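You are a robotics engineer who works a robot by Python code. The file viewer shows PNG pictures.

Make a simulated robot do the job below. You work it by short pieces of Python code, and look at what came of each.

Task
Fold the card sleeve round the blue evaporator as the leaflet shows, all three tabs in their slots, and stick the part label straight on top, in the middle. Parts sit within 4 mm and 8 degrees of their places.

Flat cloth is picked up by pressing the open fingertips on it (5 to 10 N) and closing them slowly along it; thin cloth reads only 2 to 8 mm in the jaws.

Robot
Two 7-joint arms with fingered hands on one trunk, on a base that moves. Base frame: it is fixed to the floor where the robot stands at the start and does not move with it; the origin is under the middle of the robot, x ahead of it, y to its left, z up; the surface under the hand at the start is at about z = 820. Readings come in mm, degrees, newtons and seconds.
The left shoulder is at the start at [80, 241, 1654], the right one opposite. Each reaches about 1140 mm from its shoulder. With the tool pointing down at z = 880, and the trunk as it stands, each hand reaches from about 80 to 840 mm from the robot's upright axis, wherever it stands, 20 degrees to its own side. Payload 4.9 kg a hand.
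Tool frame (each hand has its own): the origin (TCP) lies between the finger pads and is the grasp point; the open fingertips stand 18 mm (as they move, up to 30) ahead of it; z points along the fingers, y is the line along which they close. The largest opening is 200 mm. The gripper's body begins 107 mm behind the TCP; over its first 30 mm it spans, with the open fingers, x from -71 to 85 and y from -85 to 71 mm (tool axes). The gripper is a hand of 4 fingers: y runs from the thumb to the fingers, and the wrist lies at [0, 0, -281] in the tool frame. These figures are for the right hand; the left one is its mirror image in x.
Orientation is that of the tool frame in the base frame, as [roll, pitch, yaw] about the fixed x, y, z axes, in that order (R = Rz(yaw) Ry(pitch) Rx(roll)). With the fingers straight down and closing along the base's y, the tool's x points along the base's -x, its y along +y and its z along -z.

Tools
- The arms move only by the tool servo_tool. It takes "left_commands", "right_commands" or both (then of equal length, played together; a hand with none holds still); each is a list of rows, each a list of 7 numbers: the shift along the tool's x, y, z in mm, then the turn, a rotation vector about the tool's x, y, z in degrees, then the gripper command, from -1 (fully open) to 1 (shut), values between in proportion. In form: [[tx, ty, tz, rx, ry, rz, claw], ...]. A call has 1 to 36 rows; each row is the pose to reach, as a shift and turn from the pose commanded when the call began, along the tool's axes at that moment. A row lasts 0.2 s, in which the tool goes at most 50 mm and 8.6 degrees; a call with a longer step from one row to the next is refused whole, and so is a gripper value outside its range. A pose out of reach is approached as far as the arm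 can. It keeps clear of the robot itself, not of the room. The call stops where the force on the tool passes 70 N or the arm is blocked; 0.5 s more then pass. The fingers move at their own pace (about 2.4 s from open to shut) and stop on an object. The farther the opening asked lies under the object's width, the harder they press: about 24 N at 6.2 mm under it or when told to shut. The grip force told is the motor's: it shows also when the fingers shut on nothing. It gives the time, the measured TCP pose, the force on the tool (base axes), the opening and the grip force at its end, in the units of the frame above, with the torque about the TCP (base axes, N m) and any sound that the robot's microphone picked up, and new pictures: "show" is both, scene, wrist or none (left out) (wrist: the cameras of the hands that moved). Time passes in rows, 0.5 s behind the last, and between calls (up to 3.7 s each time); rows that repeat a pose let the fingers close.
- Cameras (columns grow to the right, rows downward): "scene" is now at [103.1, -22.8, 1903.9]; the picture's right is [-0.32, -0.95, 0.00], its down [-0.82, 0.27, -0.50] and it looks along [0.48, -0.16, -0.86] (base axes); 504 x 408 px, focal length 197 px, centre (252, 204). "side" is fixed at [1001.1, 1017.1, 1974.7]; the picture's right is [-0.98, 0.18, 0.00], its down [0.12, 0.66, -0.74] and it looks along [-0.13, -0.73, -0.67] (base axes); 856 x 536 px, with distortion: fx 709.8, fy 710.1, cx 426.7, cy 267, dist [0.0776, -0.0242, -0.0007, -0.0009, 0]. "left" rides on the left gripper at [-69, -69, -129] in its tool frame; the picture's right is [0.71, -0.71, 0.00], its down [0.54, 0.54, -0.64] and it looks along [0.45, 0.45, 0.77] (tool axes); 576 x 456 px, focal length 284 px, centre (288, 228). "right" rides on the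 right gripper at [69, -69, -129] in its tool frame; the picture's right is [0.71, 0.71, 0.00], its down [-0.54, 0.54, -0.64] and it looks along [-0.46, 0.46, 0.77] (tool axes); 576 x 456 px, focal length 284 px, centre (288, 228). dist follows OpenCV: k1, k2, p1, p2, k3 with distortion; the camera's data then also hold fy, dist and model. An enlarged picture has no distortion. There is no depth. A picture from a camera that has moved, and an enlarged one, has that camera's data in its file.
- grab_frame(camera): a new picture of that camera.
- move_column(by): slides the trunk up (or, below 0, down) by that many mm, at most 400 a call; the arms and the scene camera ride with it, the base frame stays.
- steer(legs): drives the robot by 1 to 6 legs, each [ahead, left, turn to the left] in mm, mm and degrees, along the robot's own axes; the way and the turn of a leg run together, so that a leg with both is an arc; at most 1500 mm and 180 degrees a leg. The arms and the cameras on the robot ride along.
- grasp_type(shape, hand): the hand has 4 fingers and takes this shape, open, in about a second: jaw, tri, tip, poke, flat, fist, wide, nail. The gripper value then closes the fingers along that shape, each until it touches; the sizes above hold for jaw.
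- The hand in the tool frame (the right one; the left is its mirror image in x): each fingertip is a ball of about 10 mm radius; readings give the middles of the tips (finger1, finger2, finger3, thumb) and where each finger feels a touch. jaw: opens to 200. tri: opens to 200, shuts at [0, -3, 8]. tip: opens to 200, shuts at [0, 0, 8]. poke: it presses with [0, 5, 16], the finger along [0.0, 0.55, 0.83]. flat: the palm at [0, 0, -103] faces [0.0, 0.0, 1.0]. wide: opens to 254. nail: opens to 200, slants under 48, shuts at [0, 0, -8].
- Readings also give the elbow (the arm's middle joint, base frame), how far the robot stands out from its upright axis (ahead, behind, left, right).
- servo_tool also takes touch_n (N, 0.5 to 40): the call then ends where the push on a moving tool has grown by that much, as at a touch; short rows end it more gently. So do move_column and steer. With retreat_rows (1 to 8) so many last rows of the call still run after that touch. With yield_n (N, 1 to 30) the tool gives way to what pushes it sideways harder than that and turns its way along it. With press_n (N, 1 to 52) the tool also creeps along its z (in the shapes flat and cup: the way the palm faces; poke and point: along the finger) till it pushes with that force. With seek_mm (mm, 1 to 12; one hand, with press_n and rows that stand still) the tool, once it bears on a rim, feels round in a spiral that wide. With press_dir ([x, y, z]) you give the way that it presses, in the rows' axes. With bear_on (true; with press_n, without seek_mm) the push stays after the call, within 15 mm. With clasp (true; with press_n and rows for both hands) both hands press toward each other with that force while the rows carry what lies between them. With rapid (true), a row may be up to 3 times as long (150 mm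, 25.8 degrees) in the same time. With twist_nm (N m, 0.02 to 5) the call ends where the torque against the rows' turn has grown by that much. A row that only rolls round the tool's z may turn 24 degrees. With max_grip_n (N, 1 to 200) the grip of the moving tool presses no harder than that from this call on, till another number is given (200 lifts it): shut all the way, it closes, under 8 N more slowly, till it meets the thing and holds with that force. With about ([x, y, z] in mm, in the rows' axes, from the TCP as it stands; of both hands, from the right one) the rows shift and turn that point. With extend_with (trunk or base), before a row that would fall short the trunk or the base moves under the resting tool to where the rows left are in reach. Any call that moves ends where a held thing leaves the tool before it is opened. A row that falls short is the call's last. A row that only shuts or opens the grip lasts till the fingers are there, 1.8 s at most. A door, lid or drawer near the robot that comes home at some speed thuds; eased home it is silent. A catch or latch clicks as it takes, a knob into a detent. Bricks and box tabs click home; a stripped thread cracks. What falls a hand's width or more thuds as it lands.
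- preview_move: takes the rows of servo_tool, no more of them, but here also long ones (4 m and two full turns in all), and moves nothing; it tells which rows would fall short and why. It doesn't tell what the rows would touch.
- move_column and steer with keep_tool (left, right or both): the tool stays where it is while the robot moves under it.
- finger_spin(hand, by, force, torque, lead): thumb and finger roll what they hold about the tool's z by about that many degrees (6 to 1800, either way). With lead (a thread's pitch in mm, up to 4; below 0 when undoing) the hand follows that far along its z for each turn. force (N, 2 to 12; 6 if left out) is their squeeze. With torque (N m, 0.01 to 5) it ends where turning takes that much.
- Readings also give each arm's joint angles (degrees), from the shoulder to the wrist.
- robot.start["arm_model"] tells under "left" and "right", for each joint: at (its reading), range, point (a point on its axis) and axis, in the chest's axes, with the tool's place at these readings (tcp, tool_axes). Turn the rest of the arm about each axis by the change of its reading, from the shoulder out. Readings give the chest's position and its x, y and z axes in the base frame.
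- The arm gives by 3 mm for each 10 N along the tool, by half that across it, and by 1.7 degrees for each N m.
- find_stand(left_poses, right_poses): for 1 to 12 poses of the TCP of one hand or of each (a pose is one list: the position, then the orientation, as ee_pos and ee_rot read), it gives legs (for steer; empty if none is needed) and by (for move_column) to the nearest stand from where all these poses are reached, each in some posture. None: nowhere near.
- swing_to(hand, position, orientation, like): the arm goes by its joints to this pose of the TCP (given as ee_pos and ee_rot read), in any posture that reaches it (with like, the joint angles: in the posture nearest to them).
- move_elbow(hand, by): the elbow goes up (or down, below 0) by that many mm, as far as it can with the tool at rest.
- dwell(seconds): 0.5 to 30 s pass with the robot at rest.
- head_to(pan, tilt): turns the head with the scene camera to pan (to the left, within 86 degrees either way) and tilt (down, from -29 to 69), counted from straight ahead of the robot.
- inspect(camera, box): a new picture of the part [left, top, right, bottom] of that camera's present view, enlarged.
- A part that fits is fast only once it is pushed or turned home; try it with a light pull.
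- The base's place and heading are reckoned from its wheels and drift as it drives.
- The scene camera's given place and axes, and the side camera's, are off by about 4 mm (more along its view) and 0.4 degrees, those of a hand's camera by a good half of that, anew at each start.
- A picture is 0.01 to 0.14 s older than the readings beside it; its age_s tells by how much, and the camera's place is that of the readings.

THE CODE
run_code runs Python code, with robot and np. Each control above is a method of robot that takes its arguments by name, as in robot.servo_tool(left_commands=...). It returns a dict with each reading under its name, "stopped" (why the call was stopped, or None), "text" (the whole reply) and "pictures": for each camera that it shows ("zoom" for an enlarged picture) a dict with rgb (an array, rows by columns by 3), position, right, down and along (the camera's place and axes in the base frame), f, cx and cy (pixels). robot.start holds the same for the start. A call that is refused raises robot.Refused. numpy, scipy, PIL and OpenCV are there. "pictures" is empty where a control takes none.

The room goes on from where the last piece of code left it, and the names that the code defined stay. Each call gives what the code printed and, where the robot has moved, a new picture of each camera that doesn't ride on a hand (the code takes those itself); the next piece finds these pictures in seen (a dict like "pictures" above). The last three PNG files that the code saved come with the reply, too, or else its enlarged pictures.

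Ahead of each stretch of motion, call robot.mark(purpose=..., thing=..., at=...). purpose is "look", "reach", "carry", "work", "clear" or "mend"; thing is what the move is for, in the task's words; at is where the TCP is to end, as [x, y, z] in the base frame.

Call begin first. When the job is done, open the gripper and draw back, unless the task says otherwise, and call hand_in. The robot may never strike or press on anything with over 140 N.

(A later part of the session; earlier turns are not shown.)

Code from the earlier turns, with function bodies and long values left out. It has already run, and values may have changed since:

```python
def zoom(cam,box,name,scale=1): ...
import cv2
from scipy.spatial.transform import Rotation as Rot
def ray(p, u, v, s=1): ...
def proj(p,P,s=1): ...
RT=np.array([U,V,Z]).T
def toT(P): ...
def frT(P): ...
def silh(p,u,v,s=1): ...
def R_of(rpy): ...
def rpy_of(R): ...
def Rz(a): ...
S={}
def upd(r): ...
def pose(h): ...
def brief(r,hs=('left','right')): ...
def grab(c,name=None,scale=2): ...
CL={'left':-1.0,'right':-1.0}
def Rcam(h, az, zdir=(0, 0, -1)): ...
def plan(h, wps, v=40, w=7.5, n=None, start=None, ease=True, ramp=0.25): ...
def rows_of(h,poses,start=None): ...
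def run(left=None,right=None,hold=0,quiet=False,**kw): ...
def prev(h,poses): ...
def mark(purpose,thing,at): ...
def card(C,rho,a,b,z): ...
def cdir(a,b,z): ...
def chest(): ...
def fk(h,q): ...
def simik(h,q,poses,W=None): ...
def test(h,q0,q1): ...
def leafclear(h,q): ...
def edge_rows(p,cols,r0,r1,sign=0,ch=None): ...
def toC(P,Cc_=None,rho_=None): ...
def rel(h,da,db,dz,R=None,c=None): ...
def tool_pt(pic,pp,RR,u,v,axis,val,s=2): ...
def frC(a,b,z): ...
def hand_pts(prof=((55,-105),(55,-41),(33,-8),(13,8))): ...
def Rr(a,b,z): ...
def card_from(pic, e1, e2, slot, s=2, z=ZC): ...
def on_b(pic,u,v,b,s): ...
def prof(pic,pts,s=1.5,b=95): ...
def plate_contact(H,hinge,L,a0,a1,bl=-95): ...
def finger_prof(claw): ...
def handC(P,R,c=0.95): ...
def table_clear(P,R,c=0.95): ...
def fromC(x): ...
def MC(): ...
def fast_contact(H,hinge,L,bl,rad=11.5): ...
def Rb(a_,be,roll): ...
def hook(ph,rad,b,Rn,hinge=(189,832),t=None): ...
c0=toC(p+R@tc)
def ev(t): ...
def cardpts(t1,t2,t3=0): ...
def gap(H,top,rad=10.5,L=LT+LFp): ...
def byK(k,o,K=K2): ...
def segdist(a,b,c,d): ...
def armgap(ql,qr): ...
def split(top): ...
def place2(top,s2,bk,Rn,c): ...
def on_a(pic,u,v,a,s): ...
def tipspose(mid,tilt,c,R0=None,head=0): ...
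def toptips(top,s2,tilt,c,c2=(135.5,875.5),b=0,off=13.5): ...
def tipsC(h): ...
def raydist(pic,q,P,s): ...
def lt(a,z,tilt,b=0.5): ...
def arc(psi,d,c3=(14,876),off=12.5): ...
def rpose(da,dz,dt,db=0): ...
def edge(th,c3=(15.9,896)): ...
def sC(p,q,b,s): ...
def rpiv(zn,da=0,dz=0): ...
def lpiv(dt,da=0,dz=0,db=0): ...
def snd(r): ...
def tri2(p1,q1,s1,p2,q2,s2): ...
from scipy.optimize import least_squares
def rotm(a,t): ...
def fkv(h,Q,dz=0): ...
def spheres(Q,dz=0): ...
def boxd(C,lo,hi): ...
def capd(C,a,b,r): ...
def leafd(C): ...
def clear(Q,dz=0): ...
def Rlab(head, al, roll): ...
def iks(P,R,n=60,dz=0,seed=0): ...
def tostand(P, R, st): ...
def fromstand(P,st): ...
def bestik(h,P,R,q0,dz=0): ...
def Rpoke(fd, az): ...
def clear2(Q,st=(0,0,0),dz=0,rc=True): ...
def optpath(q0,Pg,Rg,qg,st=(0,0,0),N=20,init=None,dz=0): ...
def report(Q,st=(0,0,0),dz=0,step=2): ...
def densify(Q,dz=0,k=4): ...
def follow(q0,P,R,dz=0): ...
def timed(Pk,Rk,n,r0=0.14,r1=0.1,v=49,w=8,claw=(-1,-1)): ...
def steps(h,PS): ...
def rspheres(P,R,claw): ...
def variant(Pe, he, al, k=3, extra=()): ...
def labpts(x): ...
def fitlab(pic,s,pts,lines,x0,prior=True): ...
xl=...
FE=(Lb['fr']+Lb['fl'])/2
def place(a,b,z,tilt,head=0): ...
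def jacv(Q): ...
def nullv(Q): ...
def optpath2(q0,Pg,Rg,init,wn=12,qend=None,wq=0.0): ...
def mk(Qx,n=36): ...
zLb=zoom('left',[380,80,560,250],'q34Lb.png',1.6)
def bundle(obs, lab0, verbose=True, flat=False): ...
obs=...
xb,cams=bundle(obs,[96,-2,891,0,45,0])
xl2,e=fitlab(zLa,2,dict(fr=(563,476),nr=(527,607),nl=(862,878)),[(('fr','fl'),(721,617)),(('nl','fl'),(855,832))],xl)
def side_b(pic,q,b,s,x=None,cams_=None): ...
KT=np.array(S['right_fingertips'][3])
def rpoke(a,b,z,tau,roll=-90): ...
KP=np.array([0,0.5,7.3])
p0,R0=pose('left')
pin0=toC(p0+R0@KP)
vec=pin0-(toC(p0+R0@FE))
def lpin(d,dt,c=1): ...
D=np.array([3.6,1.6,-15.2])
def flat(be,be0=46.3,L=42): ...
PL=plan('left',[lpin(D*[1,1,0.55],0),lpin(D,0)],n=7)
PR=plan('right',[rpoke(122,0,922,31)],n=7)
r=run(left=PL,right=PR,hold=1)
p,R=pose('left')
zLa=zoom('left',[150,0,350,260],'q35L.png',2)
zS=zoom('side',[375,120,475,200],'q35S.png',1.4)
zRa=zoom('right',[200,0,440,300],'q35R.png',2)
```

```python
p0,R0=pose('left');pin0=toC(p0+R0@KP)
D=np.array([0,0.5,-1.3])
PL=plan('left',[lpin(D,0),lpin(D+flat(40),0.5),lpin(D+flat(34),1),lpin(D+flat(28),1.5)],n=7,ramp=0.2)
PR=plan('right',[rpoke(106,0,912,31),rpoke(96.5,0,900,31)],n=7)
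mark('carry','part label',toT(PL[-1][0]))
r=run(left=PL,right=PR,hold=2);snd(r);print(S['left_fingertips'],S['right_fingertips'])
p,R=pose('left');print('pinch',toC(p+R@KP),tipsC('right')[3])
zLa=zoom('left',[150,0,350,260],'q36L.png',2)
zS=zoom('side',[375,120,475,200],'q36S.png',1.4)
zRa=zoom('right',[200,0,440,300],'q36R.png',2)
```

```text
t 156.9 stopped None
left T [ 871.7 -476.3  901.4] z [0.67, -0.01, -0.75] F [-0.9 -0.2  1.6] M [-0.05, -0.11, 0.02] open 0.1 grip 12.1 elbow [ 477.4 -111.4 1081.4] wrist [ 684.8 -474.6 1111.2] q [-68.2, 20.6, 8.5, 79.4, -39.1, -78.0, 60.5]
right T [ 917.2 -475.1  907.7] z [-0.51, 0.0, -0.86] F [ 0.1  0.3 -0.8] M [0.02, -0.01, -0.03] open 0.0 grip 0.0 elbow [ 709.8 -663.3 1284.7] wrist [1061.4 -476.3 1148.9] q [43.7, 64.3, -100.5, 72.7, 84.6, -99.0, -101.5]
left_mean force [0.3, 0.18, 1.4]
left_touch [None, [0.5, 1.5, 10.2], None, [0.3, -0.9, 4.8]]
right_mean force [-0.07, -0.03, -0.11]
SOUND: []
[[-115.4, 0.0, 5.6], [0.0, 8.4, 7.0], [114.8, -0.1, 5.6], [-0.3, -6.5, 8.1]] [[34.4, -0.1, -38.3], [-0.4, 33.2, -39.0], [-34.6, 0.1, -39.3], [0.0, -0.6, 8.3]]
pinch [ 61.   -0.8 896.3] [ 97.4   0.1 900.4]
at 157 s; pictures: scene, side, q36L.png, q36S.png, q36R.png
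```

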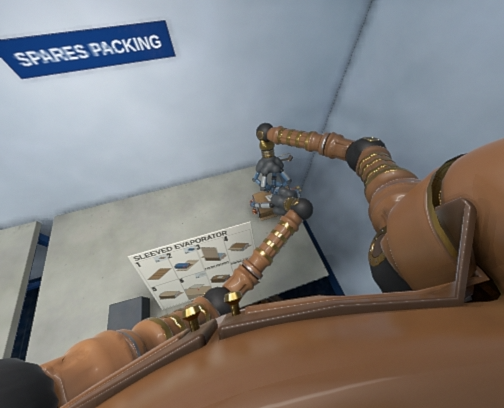

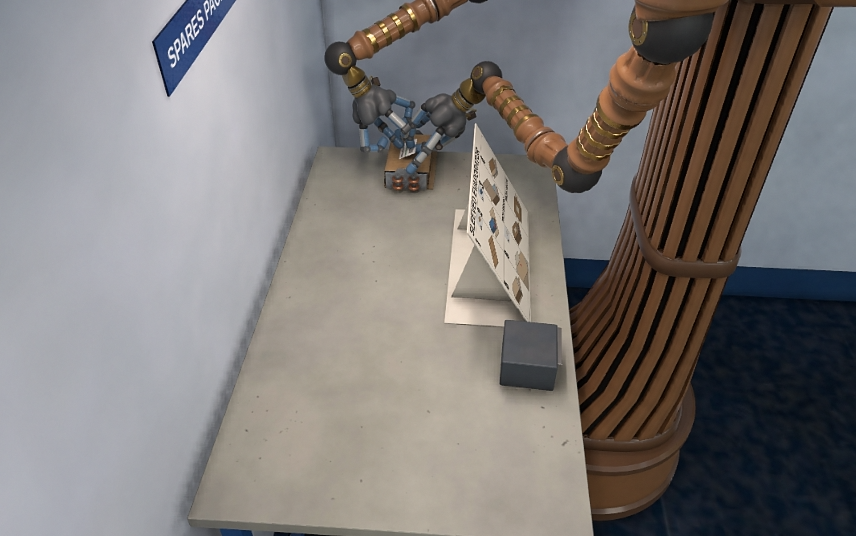

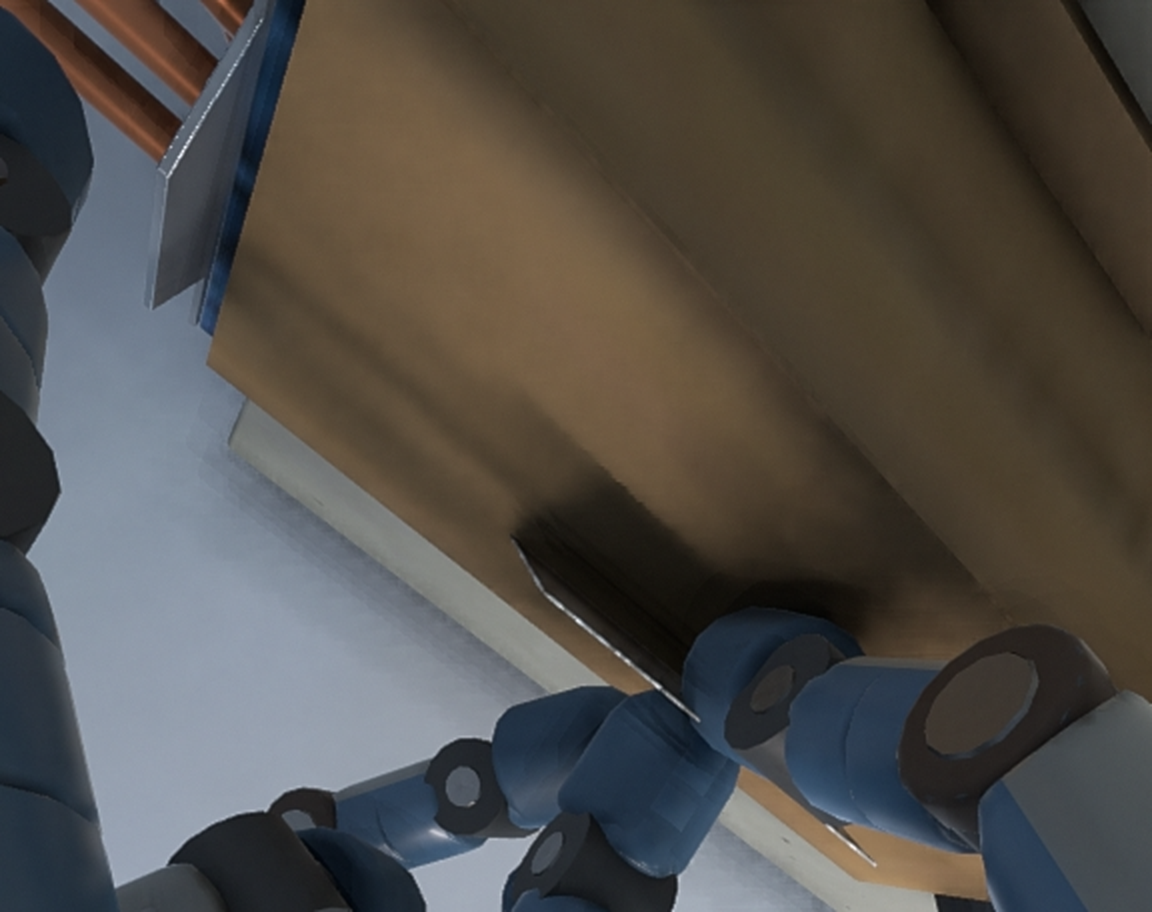

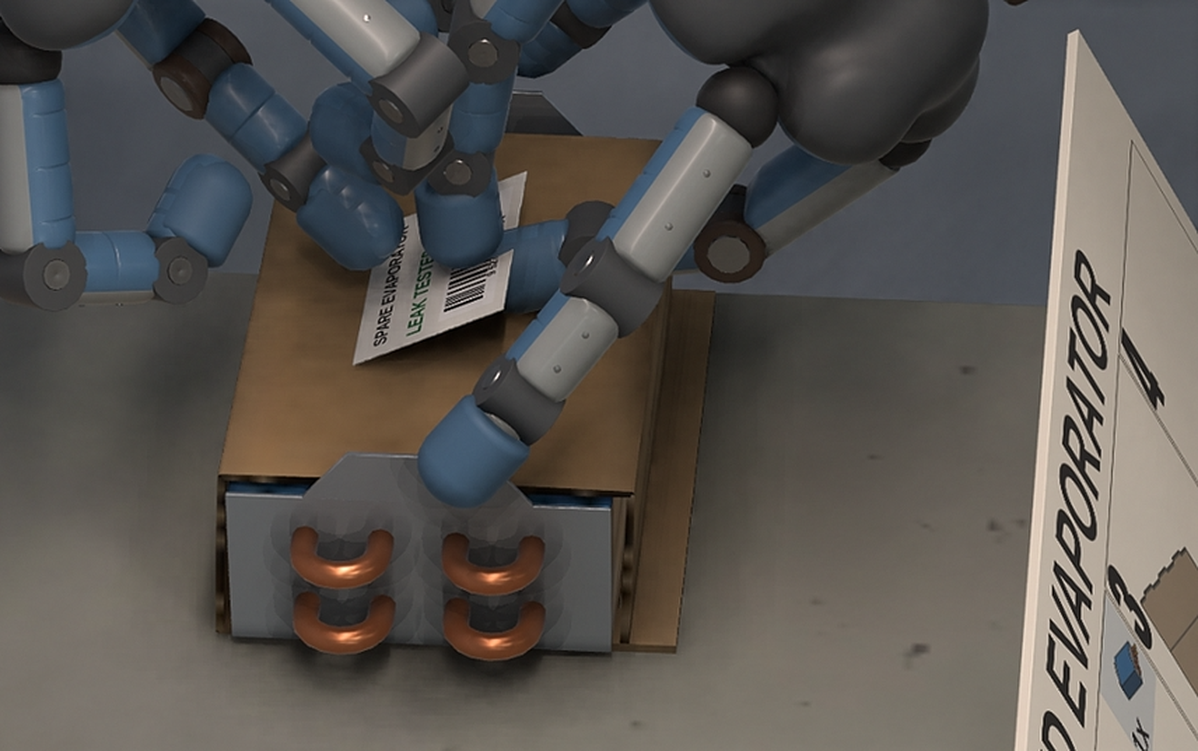

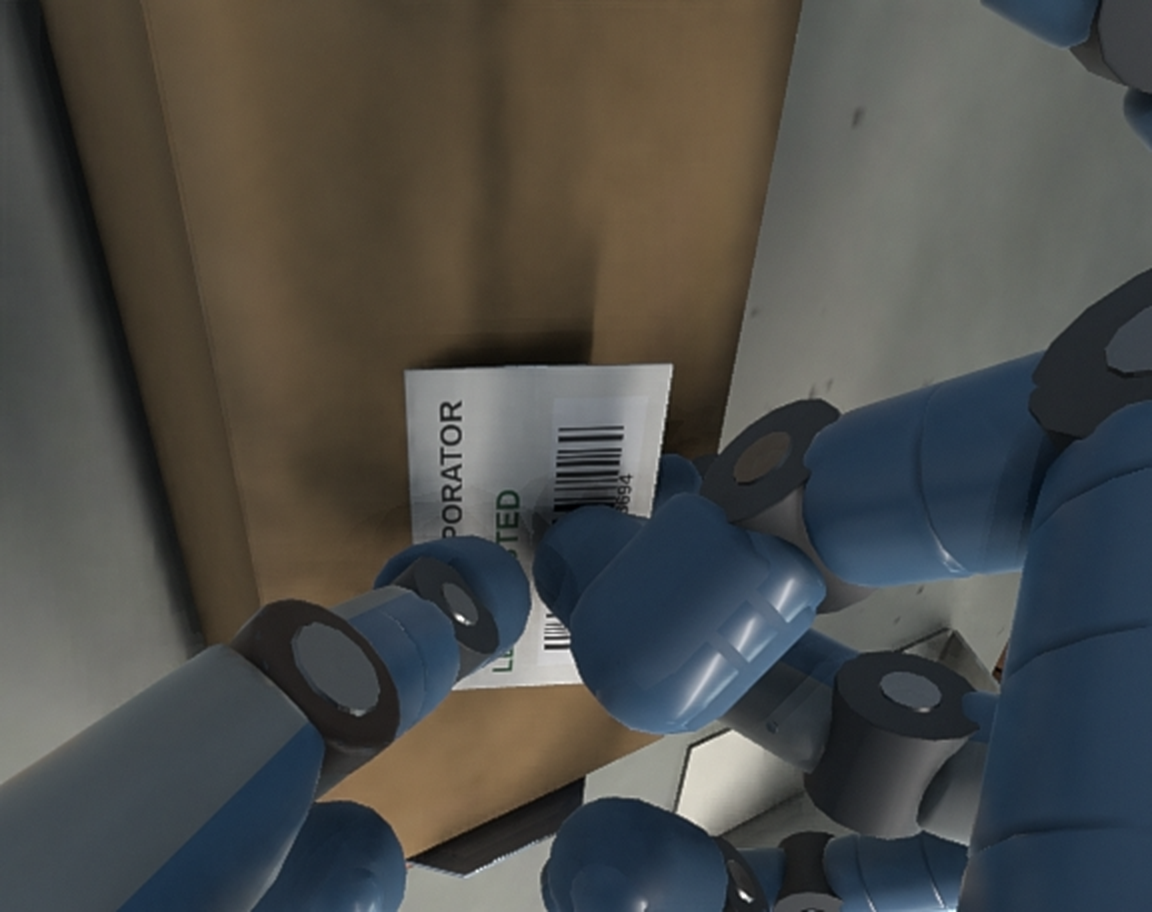

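```python
sideP=dict(TBL=(219,474),TFL=(632,491),SL=(678,641),SR=(716,291))
obs=[('left',zLa,2,dict(TBR=(207,364),fr=(511,537),nr=(545,596),nl=(875,865),TBL=(858,880)),[(('TBR','TFR'),(305,0)),(('TBR','TBL'),(620,690)),(('TFR','TFL'),(1000,607)),(('FBL','FBR'),(926,0)),(('FBL','FBR'),(1151,340))]),
('right',zRa,2,dict(fr=(405,370),nr=(672,364)),[(('TFR','TFL'),(803,0)),(('TFR','TFL'),(719,452)),(('TBR','TBL'),(143,0)),(('TBR','TBL'),(262,605)),(('TBL','TFL'),(412,861)),(('TBL','TFL'),(660,734)),(('fl','nl'),(456,690)),(('fl','nl'),(580,684)),(('fr','fl'),(413,542))]),
('side',zS,1.4,dict(fl=(354,365),nl=(504,310),nr=(526,171),**sideP),[])]
xb,cams=bundle(obs,[99,0,877,0,28,0])
print('poke',side_b(zS,(364,230),0,1.4),'lowest',side_b(zS,(360,271),0,1.4))
```

```text
dims [ 96.3 133.4  13.  876.4  13.8  75.9  49.7] top centre a 73.2
far edge mid [100.1  -0.2 877.4] +- [0.6 0.4 0.6] yaw,pitch,roll [-0.8 26.2 -0.3] +- [0.3 0.4 0.3]
label centre [ 77.8   0.  888.4] height of far edge 1.0
left [-2.9 -1.2  0.8  0.1  0.3 -0.1]
right [-2.2 -3.  -1.4  0.2 -0.7  0.1]
side [ -4.    2.7 -12.1   0.4   0.    0.2]
res 4.4 0.87
poke [100.6   0.  900.5] lowest [102.2  -0.  886.1]
at 157 s; pictures: none, as the robot has not moved
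```

```python
PR=plan('right',[rel('right',-2,0,-6),rel('right',-2.2,0,-10.3)],n=5)
mark('work','part label',toT(PR[-1][0]))
r=run(right=PR,hold=2);snd(r);brief(r,['left']);print(S['right_fingertips'])
p,R=pose('right');print(tipsC('right')[3],[toC(p+R@np.array(t)) for t in r.get('right_touch',[]) if t is not None])
zS=zoom('side',[385,135,445,185],'q37S.png',1.4)
```

```text
t 158.3 stopped None
right T [ 915.8 -475.   898.2] z [-0.51, 0.0, -0.86] F [ 1.3 -0.3  3.1] M [0.01, -0.04, -0.02] open 0.0 grip 0.0 elbow [ 711.8 -659.1 1280.7] wrist [1060.  -476.2 1139.4] q [43.4, 63.6, -100.8, 71.7, 84.0, -98.4, -102.0]
left_mean force [-0.66, 0.22, 1.42]
left_touch [None, [0.5, 0.5, 9.5], None, [0.2, -1.3, 5.3]]
right_mean force [0.28, -1.16, 2.33]
right_touch [None, None, None, [-6.0, -0.5, 19.2]]
SOUND: []
t 158.3 stopped None
left T [ 871.7 -476.2  901.2] z [0.67, -0.01, -0.75] F [-0.3  0.4  1.2] M [-0.02, -0.08, 0.0] open 0.1 grip 12.1 elbow [ 477.4 -111.4 1081.4] wrist [ 684.7 -474.5 1111. ] q [-68.2, 20.6, 8.5, 79.4, -39.1, -78.0, 60.5]
[[34.4, -0.1, -38.3], [-0.4, 33.2, -39.0], [-34.6, 0.1, -39.3], [-0.2, 1.0, 9.0]]
[ 94.8   1.5 890.8] [array([ 94. ,   4.6, 879.4])]
at 158 s; pictures: scene, side, q37S.png
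```

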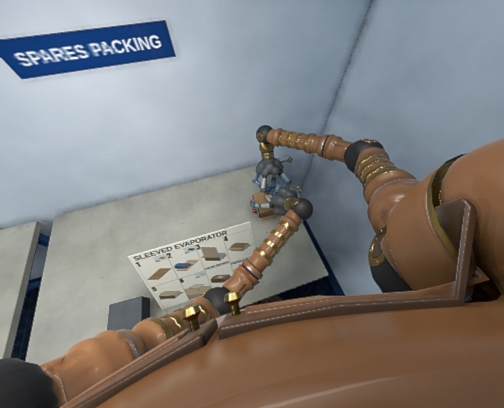

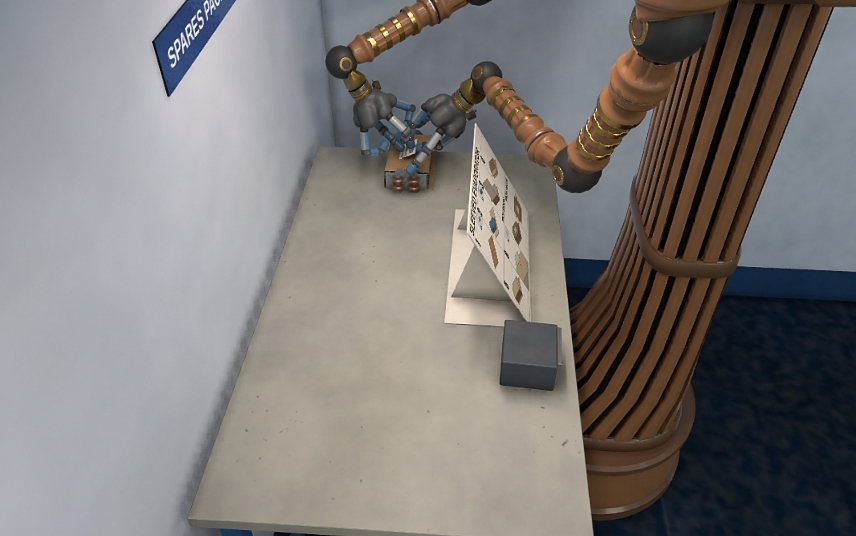

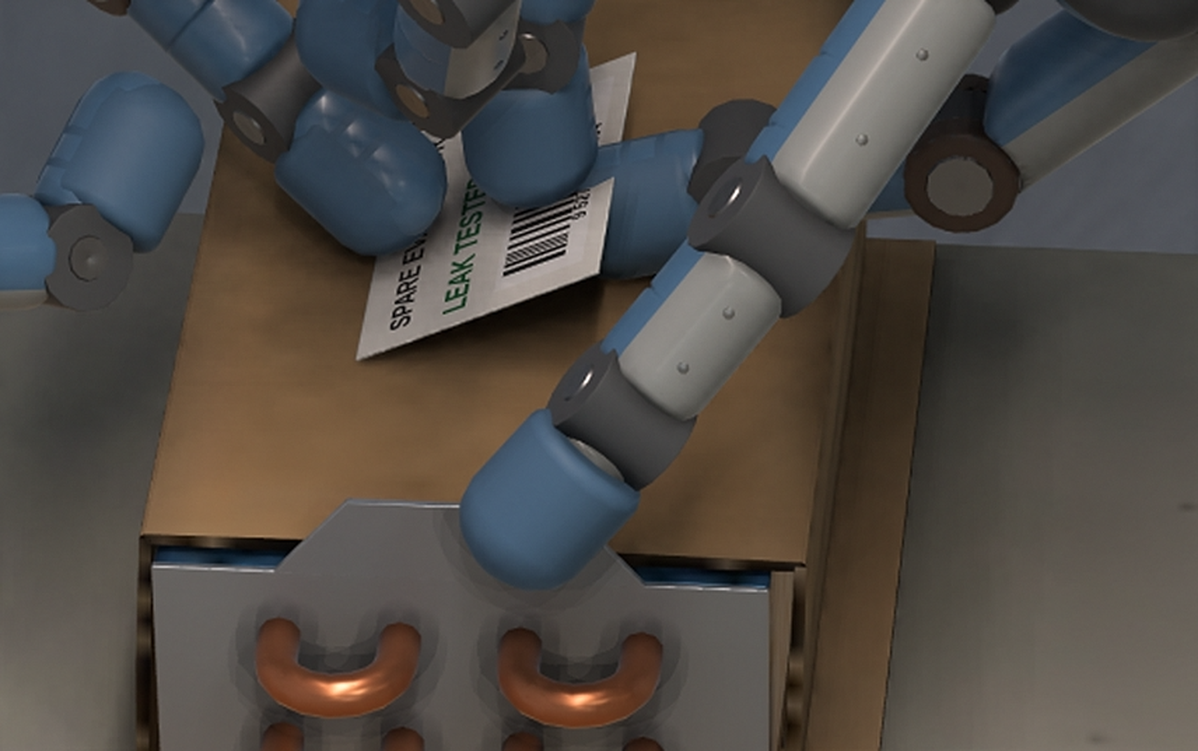

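```python
p0,R0=pose('left');T0=toT(p0)
PL=[(frT(T0+cdir(da,0,dz)),R0,c) for da,dz,c in[(0,1,0.9),(-1,2,0.9),(-4,2,0.9),(-9,2,0.9),(-16,2.5,0.9),(-24,4,0.9),(-30,6,0.9),(-33,7.5,0.9)]]
q0,Q0=pose('right');U0=toT(q0)
PR=[(frT(U0+cdir(0,0,dz)),Q0,-1) for dz in(-0.3,-0.8,-1.8,-2.8,-3.5,-4,-4,-4)]
mark('clear','part label',toT(PL[-1][0]))
r=run(left=PL,right=PR,hold=1);snd(r);print(S['left_fingertips'])
p,R=pose('right');print(tipsC('right')[3],[toC(p+R@np.array(t)) for t in r.get('right_touch',[]) if t is not None])
zS=zoom('side',[375,120,475,200],'q38S.png',1.4)
zRa=zoom('right',[200,0,440,300],'q38R.png',2)
zLa=zoom('left',[150,0,400,300],'q38L.png',2)
```

```text
t 162.2 stopped None
left T [ 839.3 -475.9  906.6] z [0.66, -0.0, -0.75] F [-0.2  0.   1. ] M [-0.02, 0.01, -0.01] open 10.6 grip 0.0 elbow [ 467.9 -105.1 1076. ] wrist [ 652.7 -475.  1116.7] q [-70.4, 18.7, 7.4, 83.0, -39.2, -81.3, 61.9]
right T [ 916.3 -473.4  896.3] z [-0.51, 0.0, -0.86] F [-0.2  0.6  8. ] M [0.08, 0.04, 0.0] open 0.0 grip 0.1 elbow [ 711.9 -657.9 1281.2] wrist [1060.6 -474.3 1137.5] q [43.3, 63.4, -100.7, 71.4, 84.0, -98.3, -102.2]
right_touch [None, None, None, [-6.3, 0.5, 18.8]]
SOUND: []
[[-146.0, -0.2, -13.4], [0.2, 15.2, 7.7], [145.5, -0.2, -12.5], [0.1, -13.7, 7.9]]
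[ 95.9   3.6 890.6] [array([ 94.3,   7.1, 878.1])]
at 162 s; pictures: scene, side, q38S.png, q38R.png, q38L.png
```

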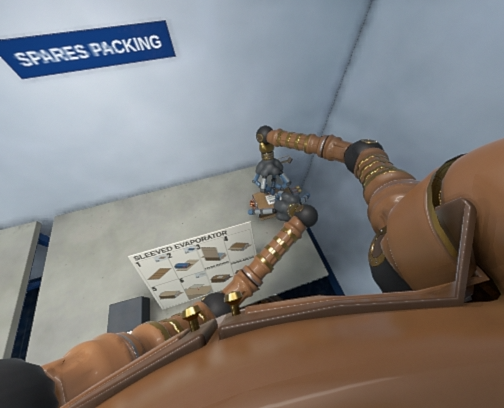

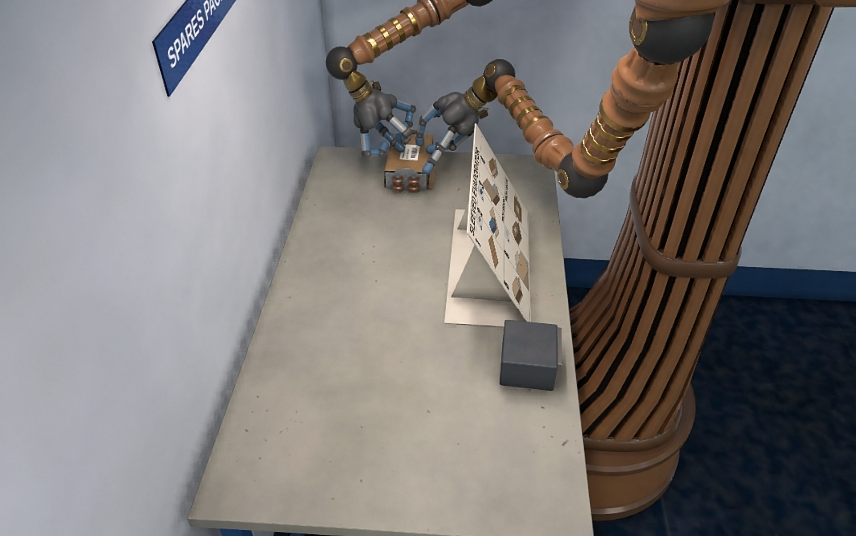

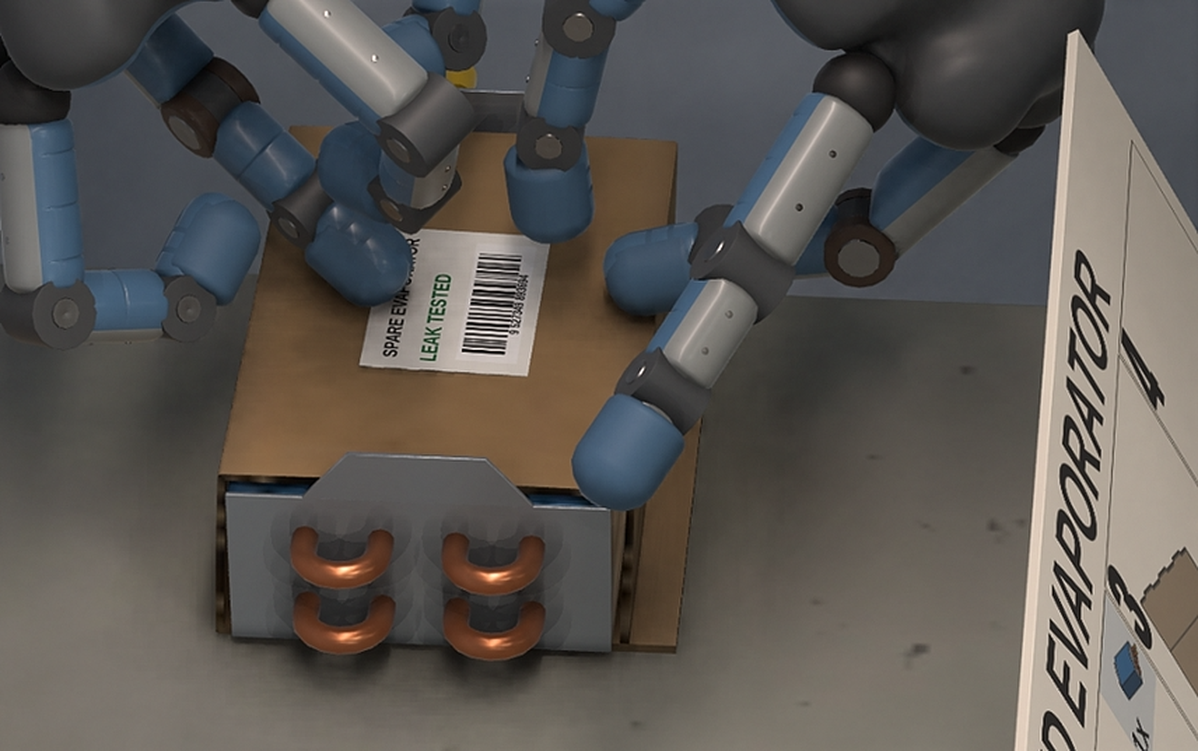

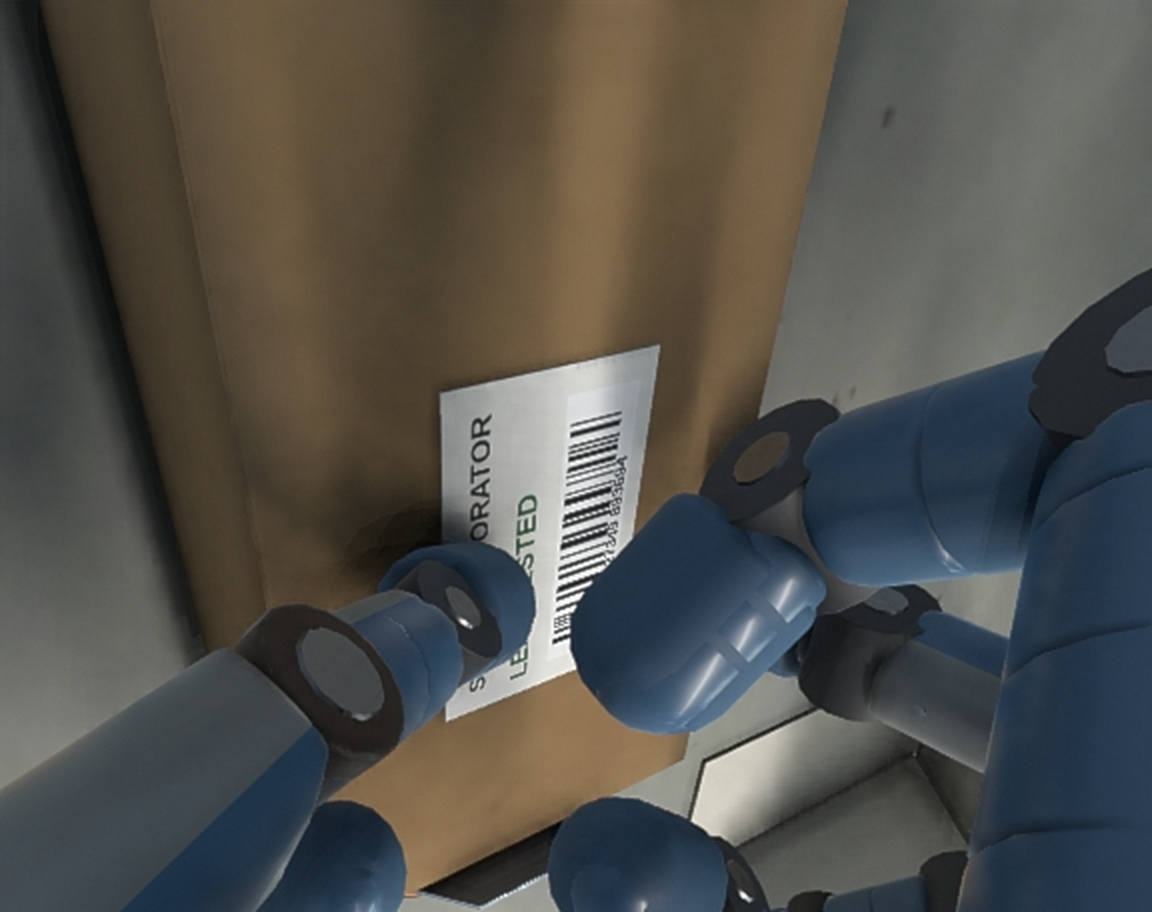

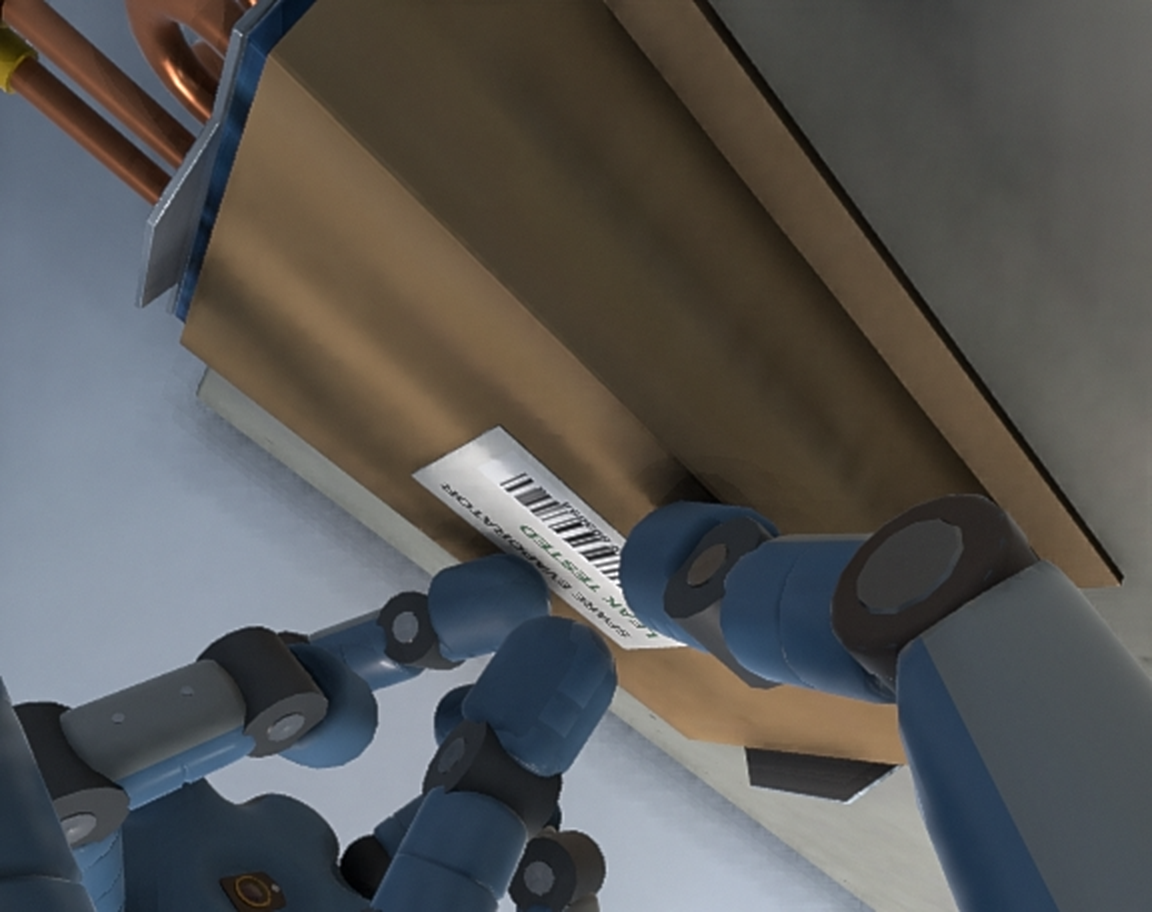

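```python
obs=[('left',zLa,2,dict(TBR=(181,344),TFR=(271,56),TBL=(689,738),fr=(412,475),nr=(499,425),fl=(625,649),SL=(1120,586)),[(('TBL','TFL'),(903,764)),(('TFR','TFL'),(620,405)),(('FBL','FBR'),(604,0)),(('FBL','FBR'),(990,497)),(('nr','nl'),(625,548)),(('fl','nl'),(685,645))]),
('right',zRa,2,dict(fr=(440,393),nr=(660,345),fl=(446,721),TFL=(686,758)),[(('TFR','TFL'),(849,0)),(('TFR','TFL'),(759,418)),(('TBR','TBL'),(151,0)),(('TBR','TBL'),(268,608)),(('TBL','TFL'),(424,888)),(('fl','nl'),(575,669)),(('nr','nl'),(634,535))]),
('side',zS,1.4,dict(fl=(359,366),nl=(527,376),TBR=(290,126),TFR=(677,142),TBL=(219,474),SL=(678,641)),[(('nr','nl'),(550,245)),(('fr','nr'),(425,229)),(('fr','nr'),(520,234)),(('TBL','TFL'),(575,489))])]
xb,cams=bundle(obs,[99,0,877,0,0,0],flat=True)
# plain homography in the left camera
H=cv2.getPerspectiveTransform(np.float32([(290,126),(677,142),(632,491),(219,474)]),np.float32([(60.2,-96),(-60.2,-96),(-60.2,96),(60.2,96)]))
print(cv2.perspectiveTransform(np.float32([[(359,366),(527,376),(550,245),(425,229),(520,234)]]),H))
```

```text
dims [ 95.7 133.8  12.8 876.6  13.8  76.3  50.1] top centre a 73.3
far edge mid [ 98.    0.6 877.2] +- [0.6 0.3 0.5] yaw,pitch,roll [-0.9  0.1 -0.1] +- [0.2 0.2 0.2]
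label centre [ 72.9   0.9 877.3] height of far edge 0.7
left [-3.5 -1.4 -0.1  0.2  0.1 -0.3]
right [-1.4 -2.7 -2.1  0.  -0.8  0.2]
side [ -4.    4.1 -11.    0.1   0.1   0.3]
res 4.1 0.91
[[[ 25.4  36.5]
  [-24.7  38.1]
  [-25.7 -34.1]
  [ 13.  -40.2]
  [-16.1 -39.6]]]
at 162 s; pictures: none, as the robot has not moved
```

```python
KC=np.array([-6.1,0,19.0])
def rwipe(da,db,dz=0,dt=0):
    Rn=Rot.from_rotvec(np.radians(dt)*frT(cdir(0,1,0))).as_matrix()@Q0
    return (toT(fromC(c0+[da,db,dz])-Rn@KC),Rn,-1)
q0,Q0=pose('right');c0=toC(q0+Q0@KC);print(c0)
PR=plan('right',[rwipe(73-c0[0],-c0[1],0.7,-11)],n=7)
PR=[(q0,Q0,-1)]+PR
PL=plan('left',[([805,-482,935],RT@Rlab(0,56,180),0.6),([735,-505,965],RT@Rlab(-8,70,180),0.2)],n=8,ramp=0.3)
ql=np.array(simik('left',S['left_joint angles'],PL));d,_,_,pts=clear2(ql);print(ql[-1].round(),d['leaf'].min(1).round(),steps('left',PL))
t=robot.preview_move(left_commands=rows_of('left',PL),right_commands=rows_of('right',PR))['text'].split('\n');print(t[0])
if t[0].startswith('every row') and d['leaf'].min()>40:
    mark('work','part label',toT(PR[-1][0]))
    r=run(left=PL,right=PR,hold=1);snd(r)
    p,R=pose('right');print(tipsC('right')[3],[toC(p+R@np.array(t)) for t in r.get('right_touch',[]) if t is not None])
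    zS=zoom('side',[375,120,475,200],'q39S.png',1.4)
```

```text
[ 94.4   6.6 877.8]
[ -74.   24.   10.   91.  -21. -102.   50.] [74. 65. 53. 48. 47. 51. 56. 58.] (array([ 5., 15., 23., 22., 22., 21., 14.,  5.]), array([0.8, 2.4, 3.9, 4.3, 4.4, 4.2, 2.7, 0.9]))
every row is in reach
t 164.5 stopped None
left T [ 734.8 -502.5  966.4] z [0.33, -0.05, -0.94] F [-0.4  0.6 -0.9] M [0.01, 0.01, 0.02] open 80.2 grip 0.0 elbow [ 462.6 -136.9 1091.3] wrist [ 641.6 -488.2 1231.1] q [-74.9, 23.3, 11.3, 92.6, -21.2, -102.9, 49.5]
right T [ 892.6 -479.5  898.7] z [-0.34, 0.01, -0.94] F [ 3.   2.4 10.9] M [0.07, -0.09, -0.03] open 0.0 grip 0.1 elbow [ 660.4 -711.4 1282.2] wrist [ 988.6 -481.  1162.8] q [53.8, 63.9, -104.7, 88.7, 76.5, -91.3, -95.0]
right_touch [None, None, None, [-5.2, -2.0, 19.8]]
SOUND: []
[ 74.4  -5.1 889.5] [array([ 74.7,  -1.6, 878.4])]
at 164 s; pictures: scene, side, q39S.png
```

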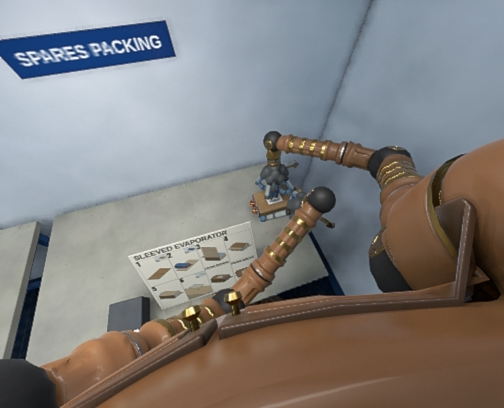

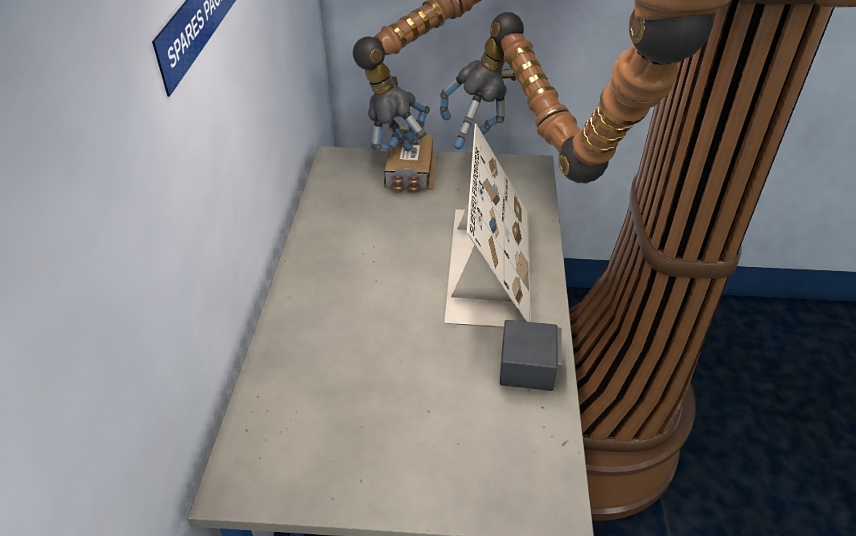

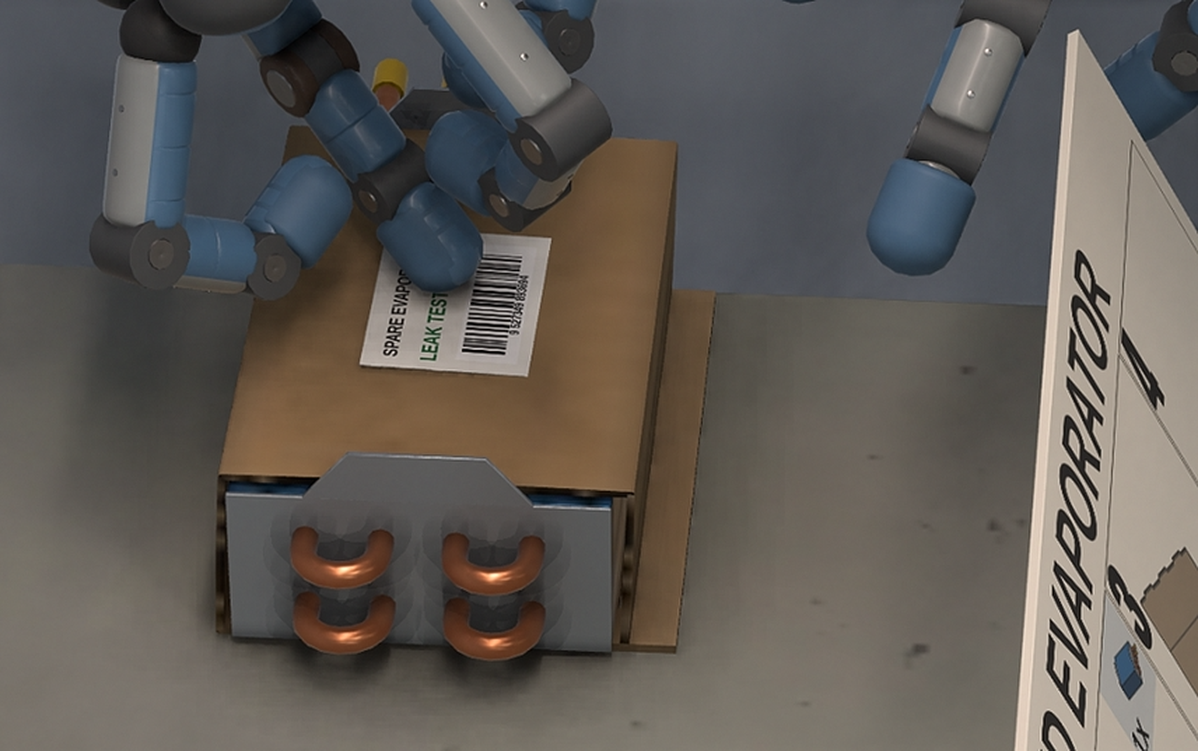

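```python
q0,Q0=pose('right');c0=toC(q0+Q0@np.array([-5.2,-2,19.8]));print(c0)
T0=toT(q0)
way=[(74,16),(70,29),(59,28),(56.5,12),(56.5,-12),(59,-27),(73,-29),(87,-27),(89.5,-12),(89.5,12),(87,29)]
PR=plan('right',[(T0+cdir(a-c0[0],b+0.8-c0[1],0),None,-1) for a,b in way],v=12,ramp=0.12);print(len(PR))
dn=Q0.T@np.array([0,0,-1.])
mark('work','part label',toT(PR[-1][0]))
r=run(right=PR,press_n=7,press_dir=[float(x) for x in dn]);snd(r)
p,R=pose('right');print(tipsC('right')[3],[toC(p+R@np.array(t)) for t in r.get('right_touch',[]) if t is not None])
zS=zoom('side',[375,120,475,200],'q40S.png',1.4)
```

```text
[ 74.7  -1.6 878.4]
18
t 168.4 stopped None
right T [ 903.4 -451.9  899.3] z [-0.34, -0.0, -0.94] F [ 1.5 -2.  10.7] M [-0.1, -0.04, 0.04] open 0.0 grip 0.0 elbow [ 676.8 -693.9 1271.8] wrist [ 998.7 -451.4 1163.6] q [50.4, 62.3, -102.2, 87.2, 75.2, -92.7, -93.3]
right_touch [None, None, None, [-5.6, -2.5, 19.5]]
SOUND: []
[ 85.1  22.4 890.1] [array([ 86.2,  25.9, 879. ])]
at 168 s; pictures: scene, side, q40S.png
```

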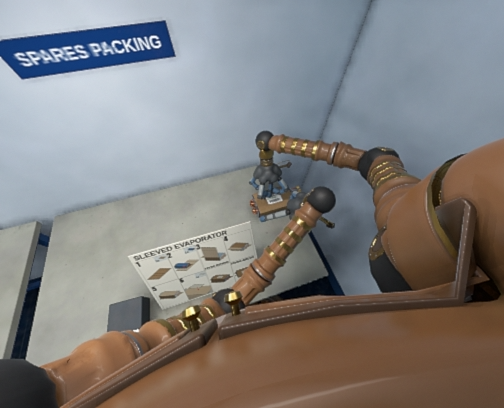

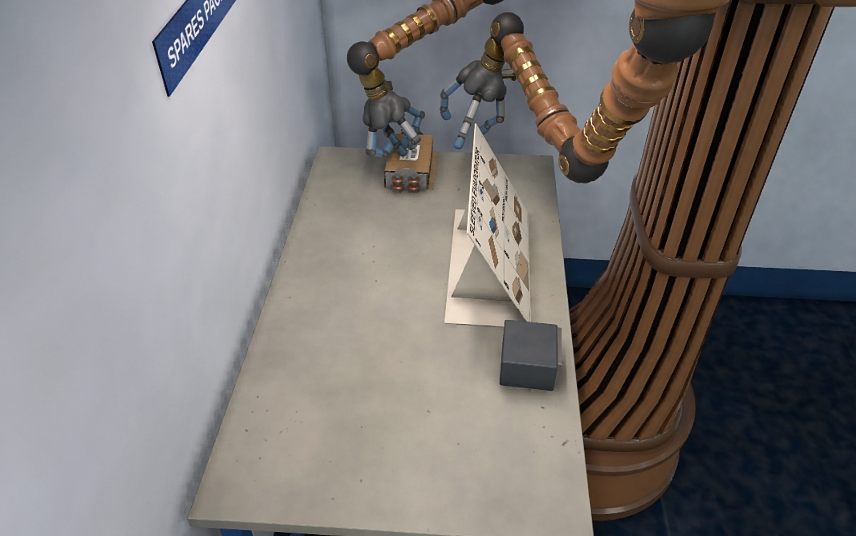

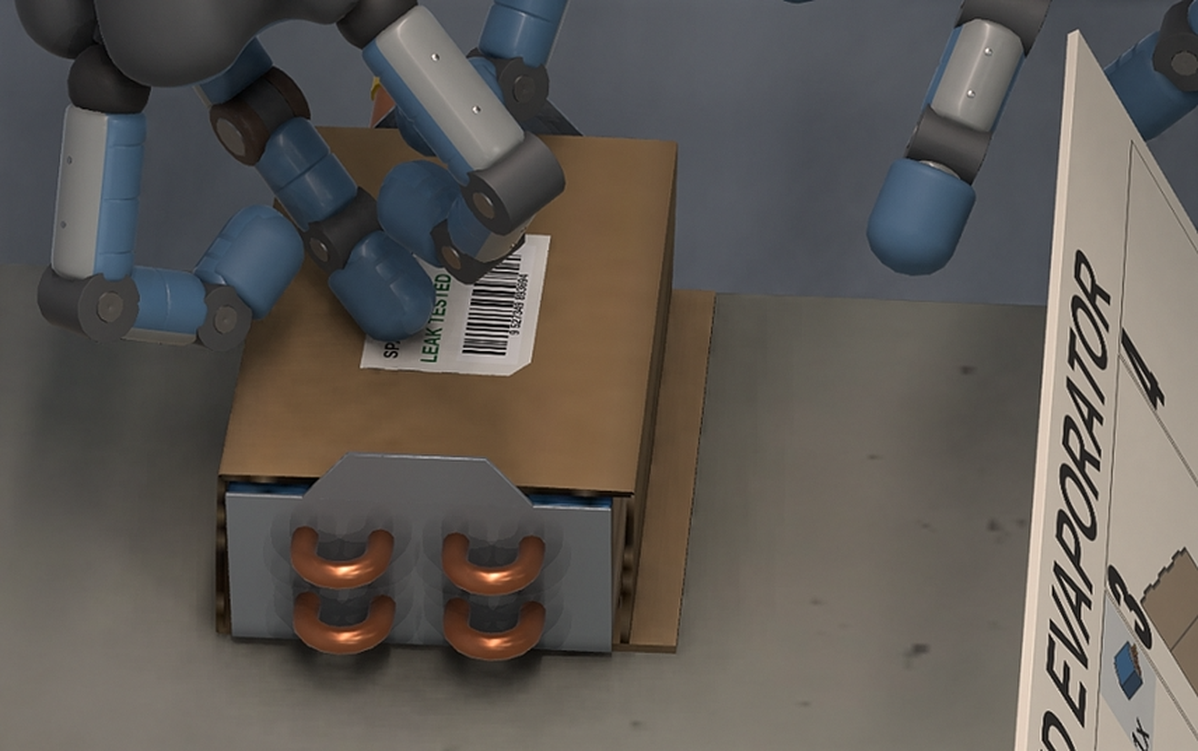

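```python
q0,Q0=pose('right');T0=toT(q0)
PR=plan('right',[(T0+[2,0,22],None,-1),([950,-470,1010],Rb(-np.sin(np.radians(15)),0,-90),-1)],v=28,w=4,ramp=0.3)
t=robot.preview_move(right_commands=rows_of('right',PR))['text'].split('\n');print(t[0],len(PR))
mark('clear','part label',toT(PR[-1][0]))
r=run(right=PR);snd(r)
zS=zoom('side',[375,120,475,200],'q41S.png',1.4)
zC=zoom('scene',[243,178,307,226],'q41C.png',2.2)
pRr=grab('right','q41R.png',2)
```

```text
every row is in reach 7
t 170.0 stopped None
right T [ 948.3 -467.6 1007.3] z [-0.26, 0.01, -0.96] F [ 0.2  0.6 -0.4] M [0.0, 0.06, -0.03] open 0.0 grip 0.1 elbow [ 689.  -714.6 1324.8] wrist [1022.1 -469.4 1278.4] q [51.1, 69.2, -94.9, 92.1, 79.2, -97.1, -92.1]
SOUND: []
at 170 s; pictures: scene, side, q41S.png, q41C.png, q41R.png
```

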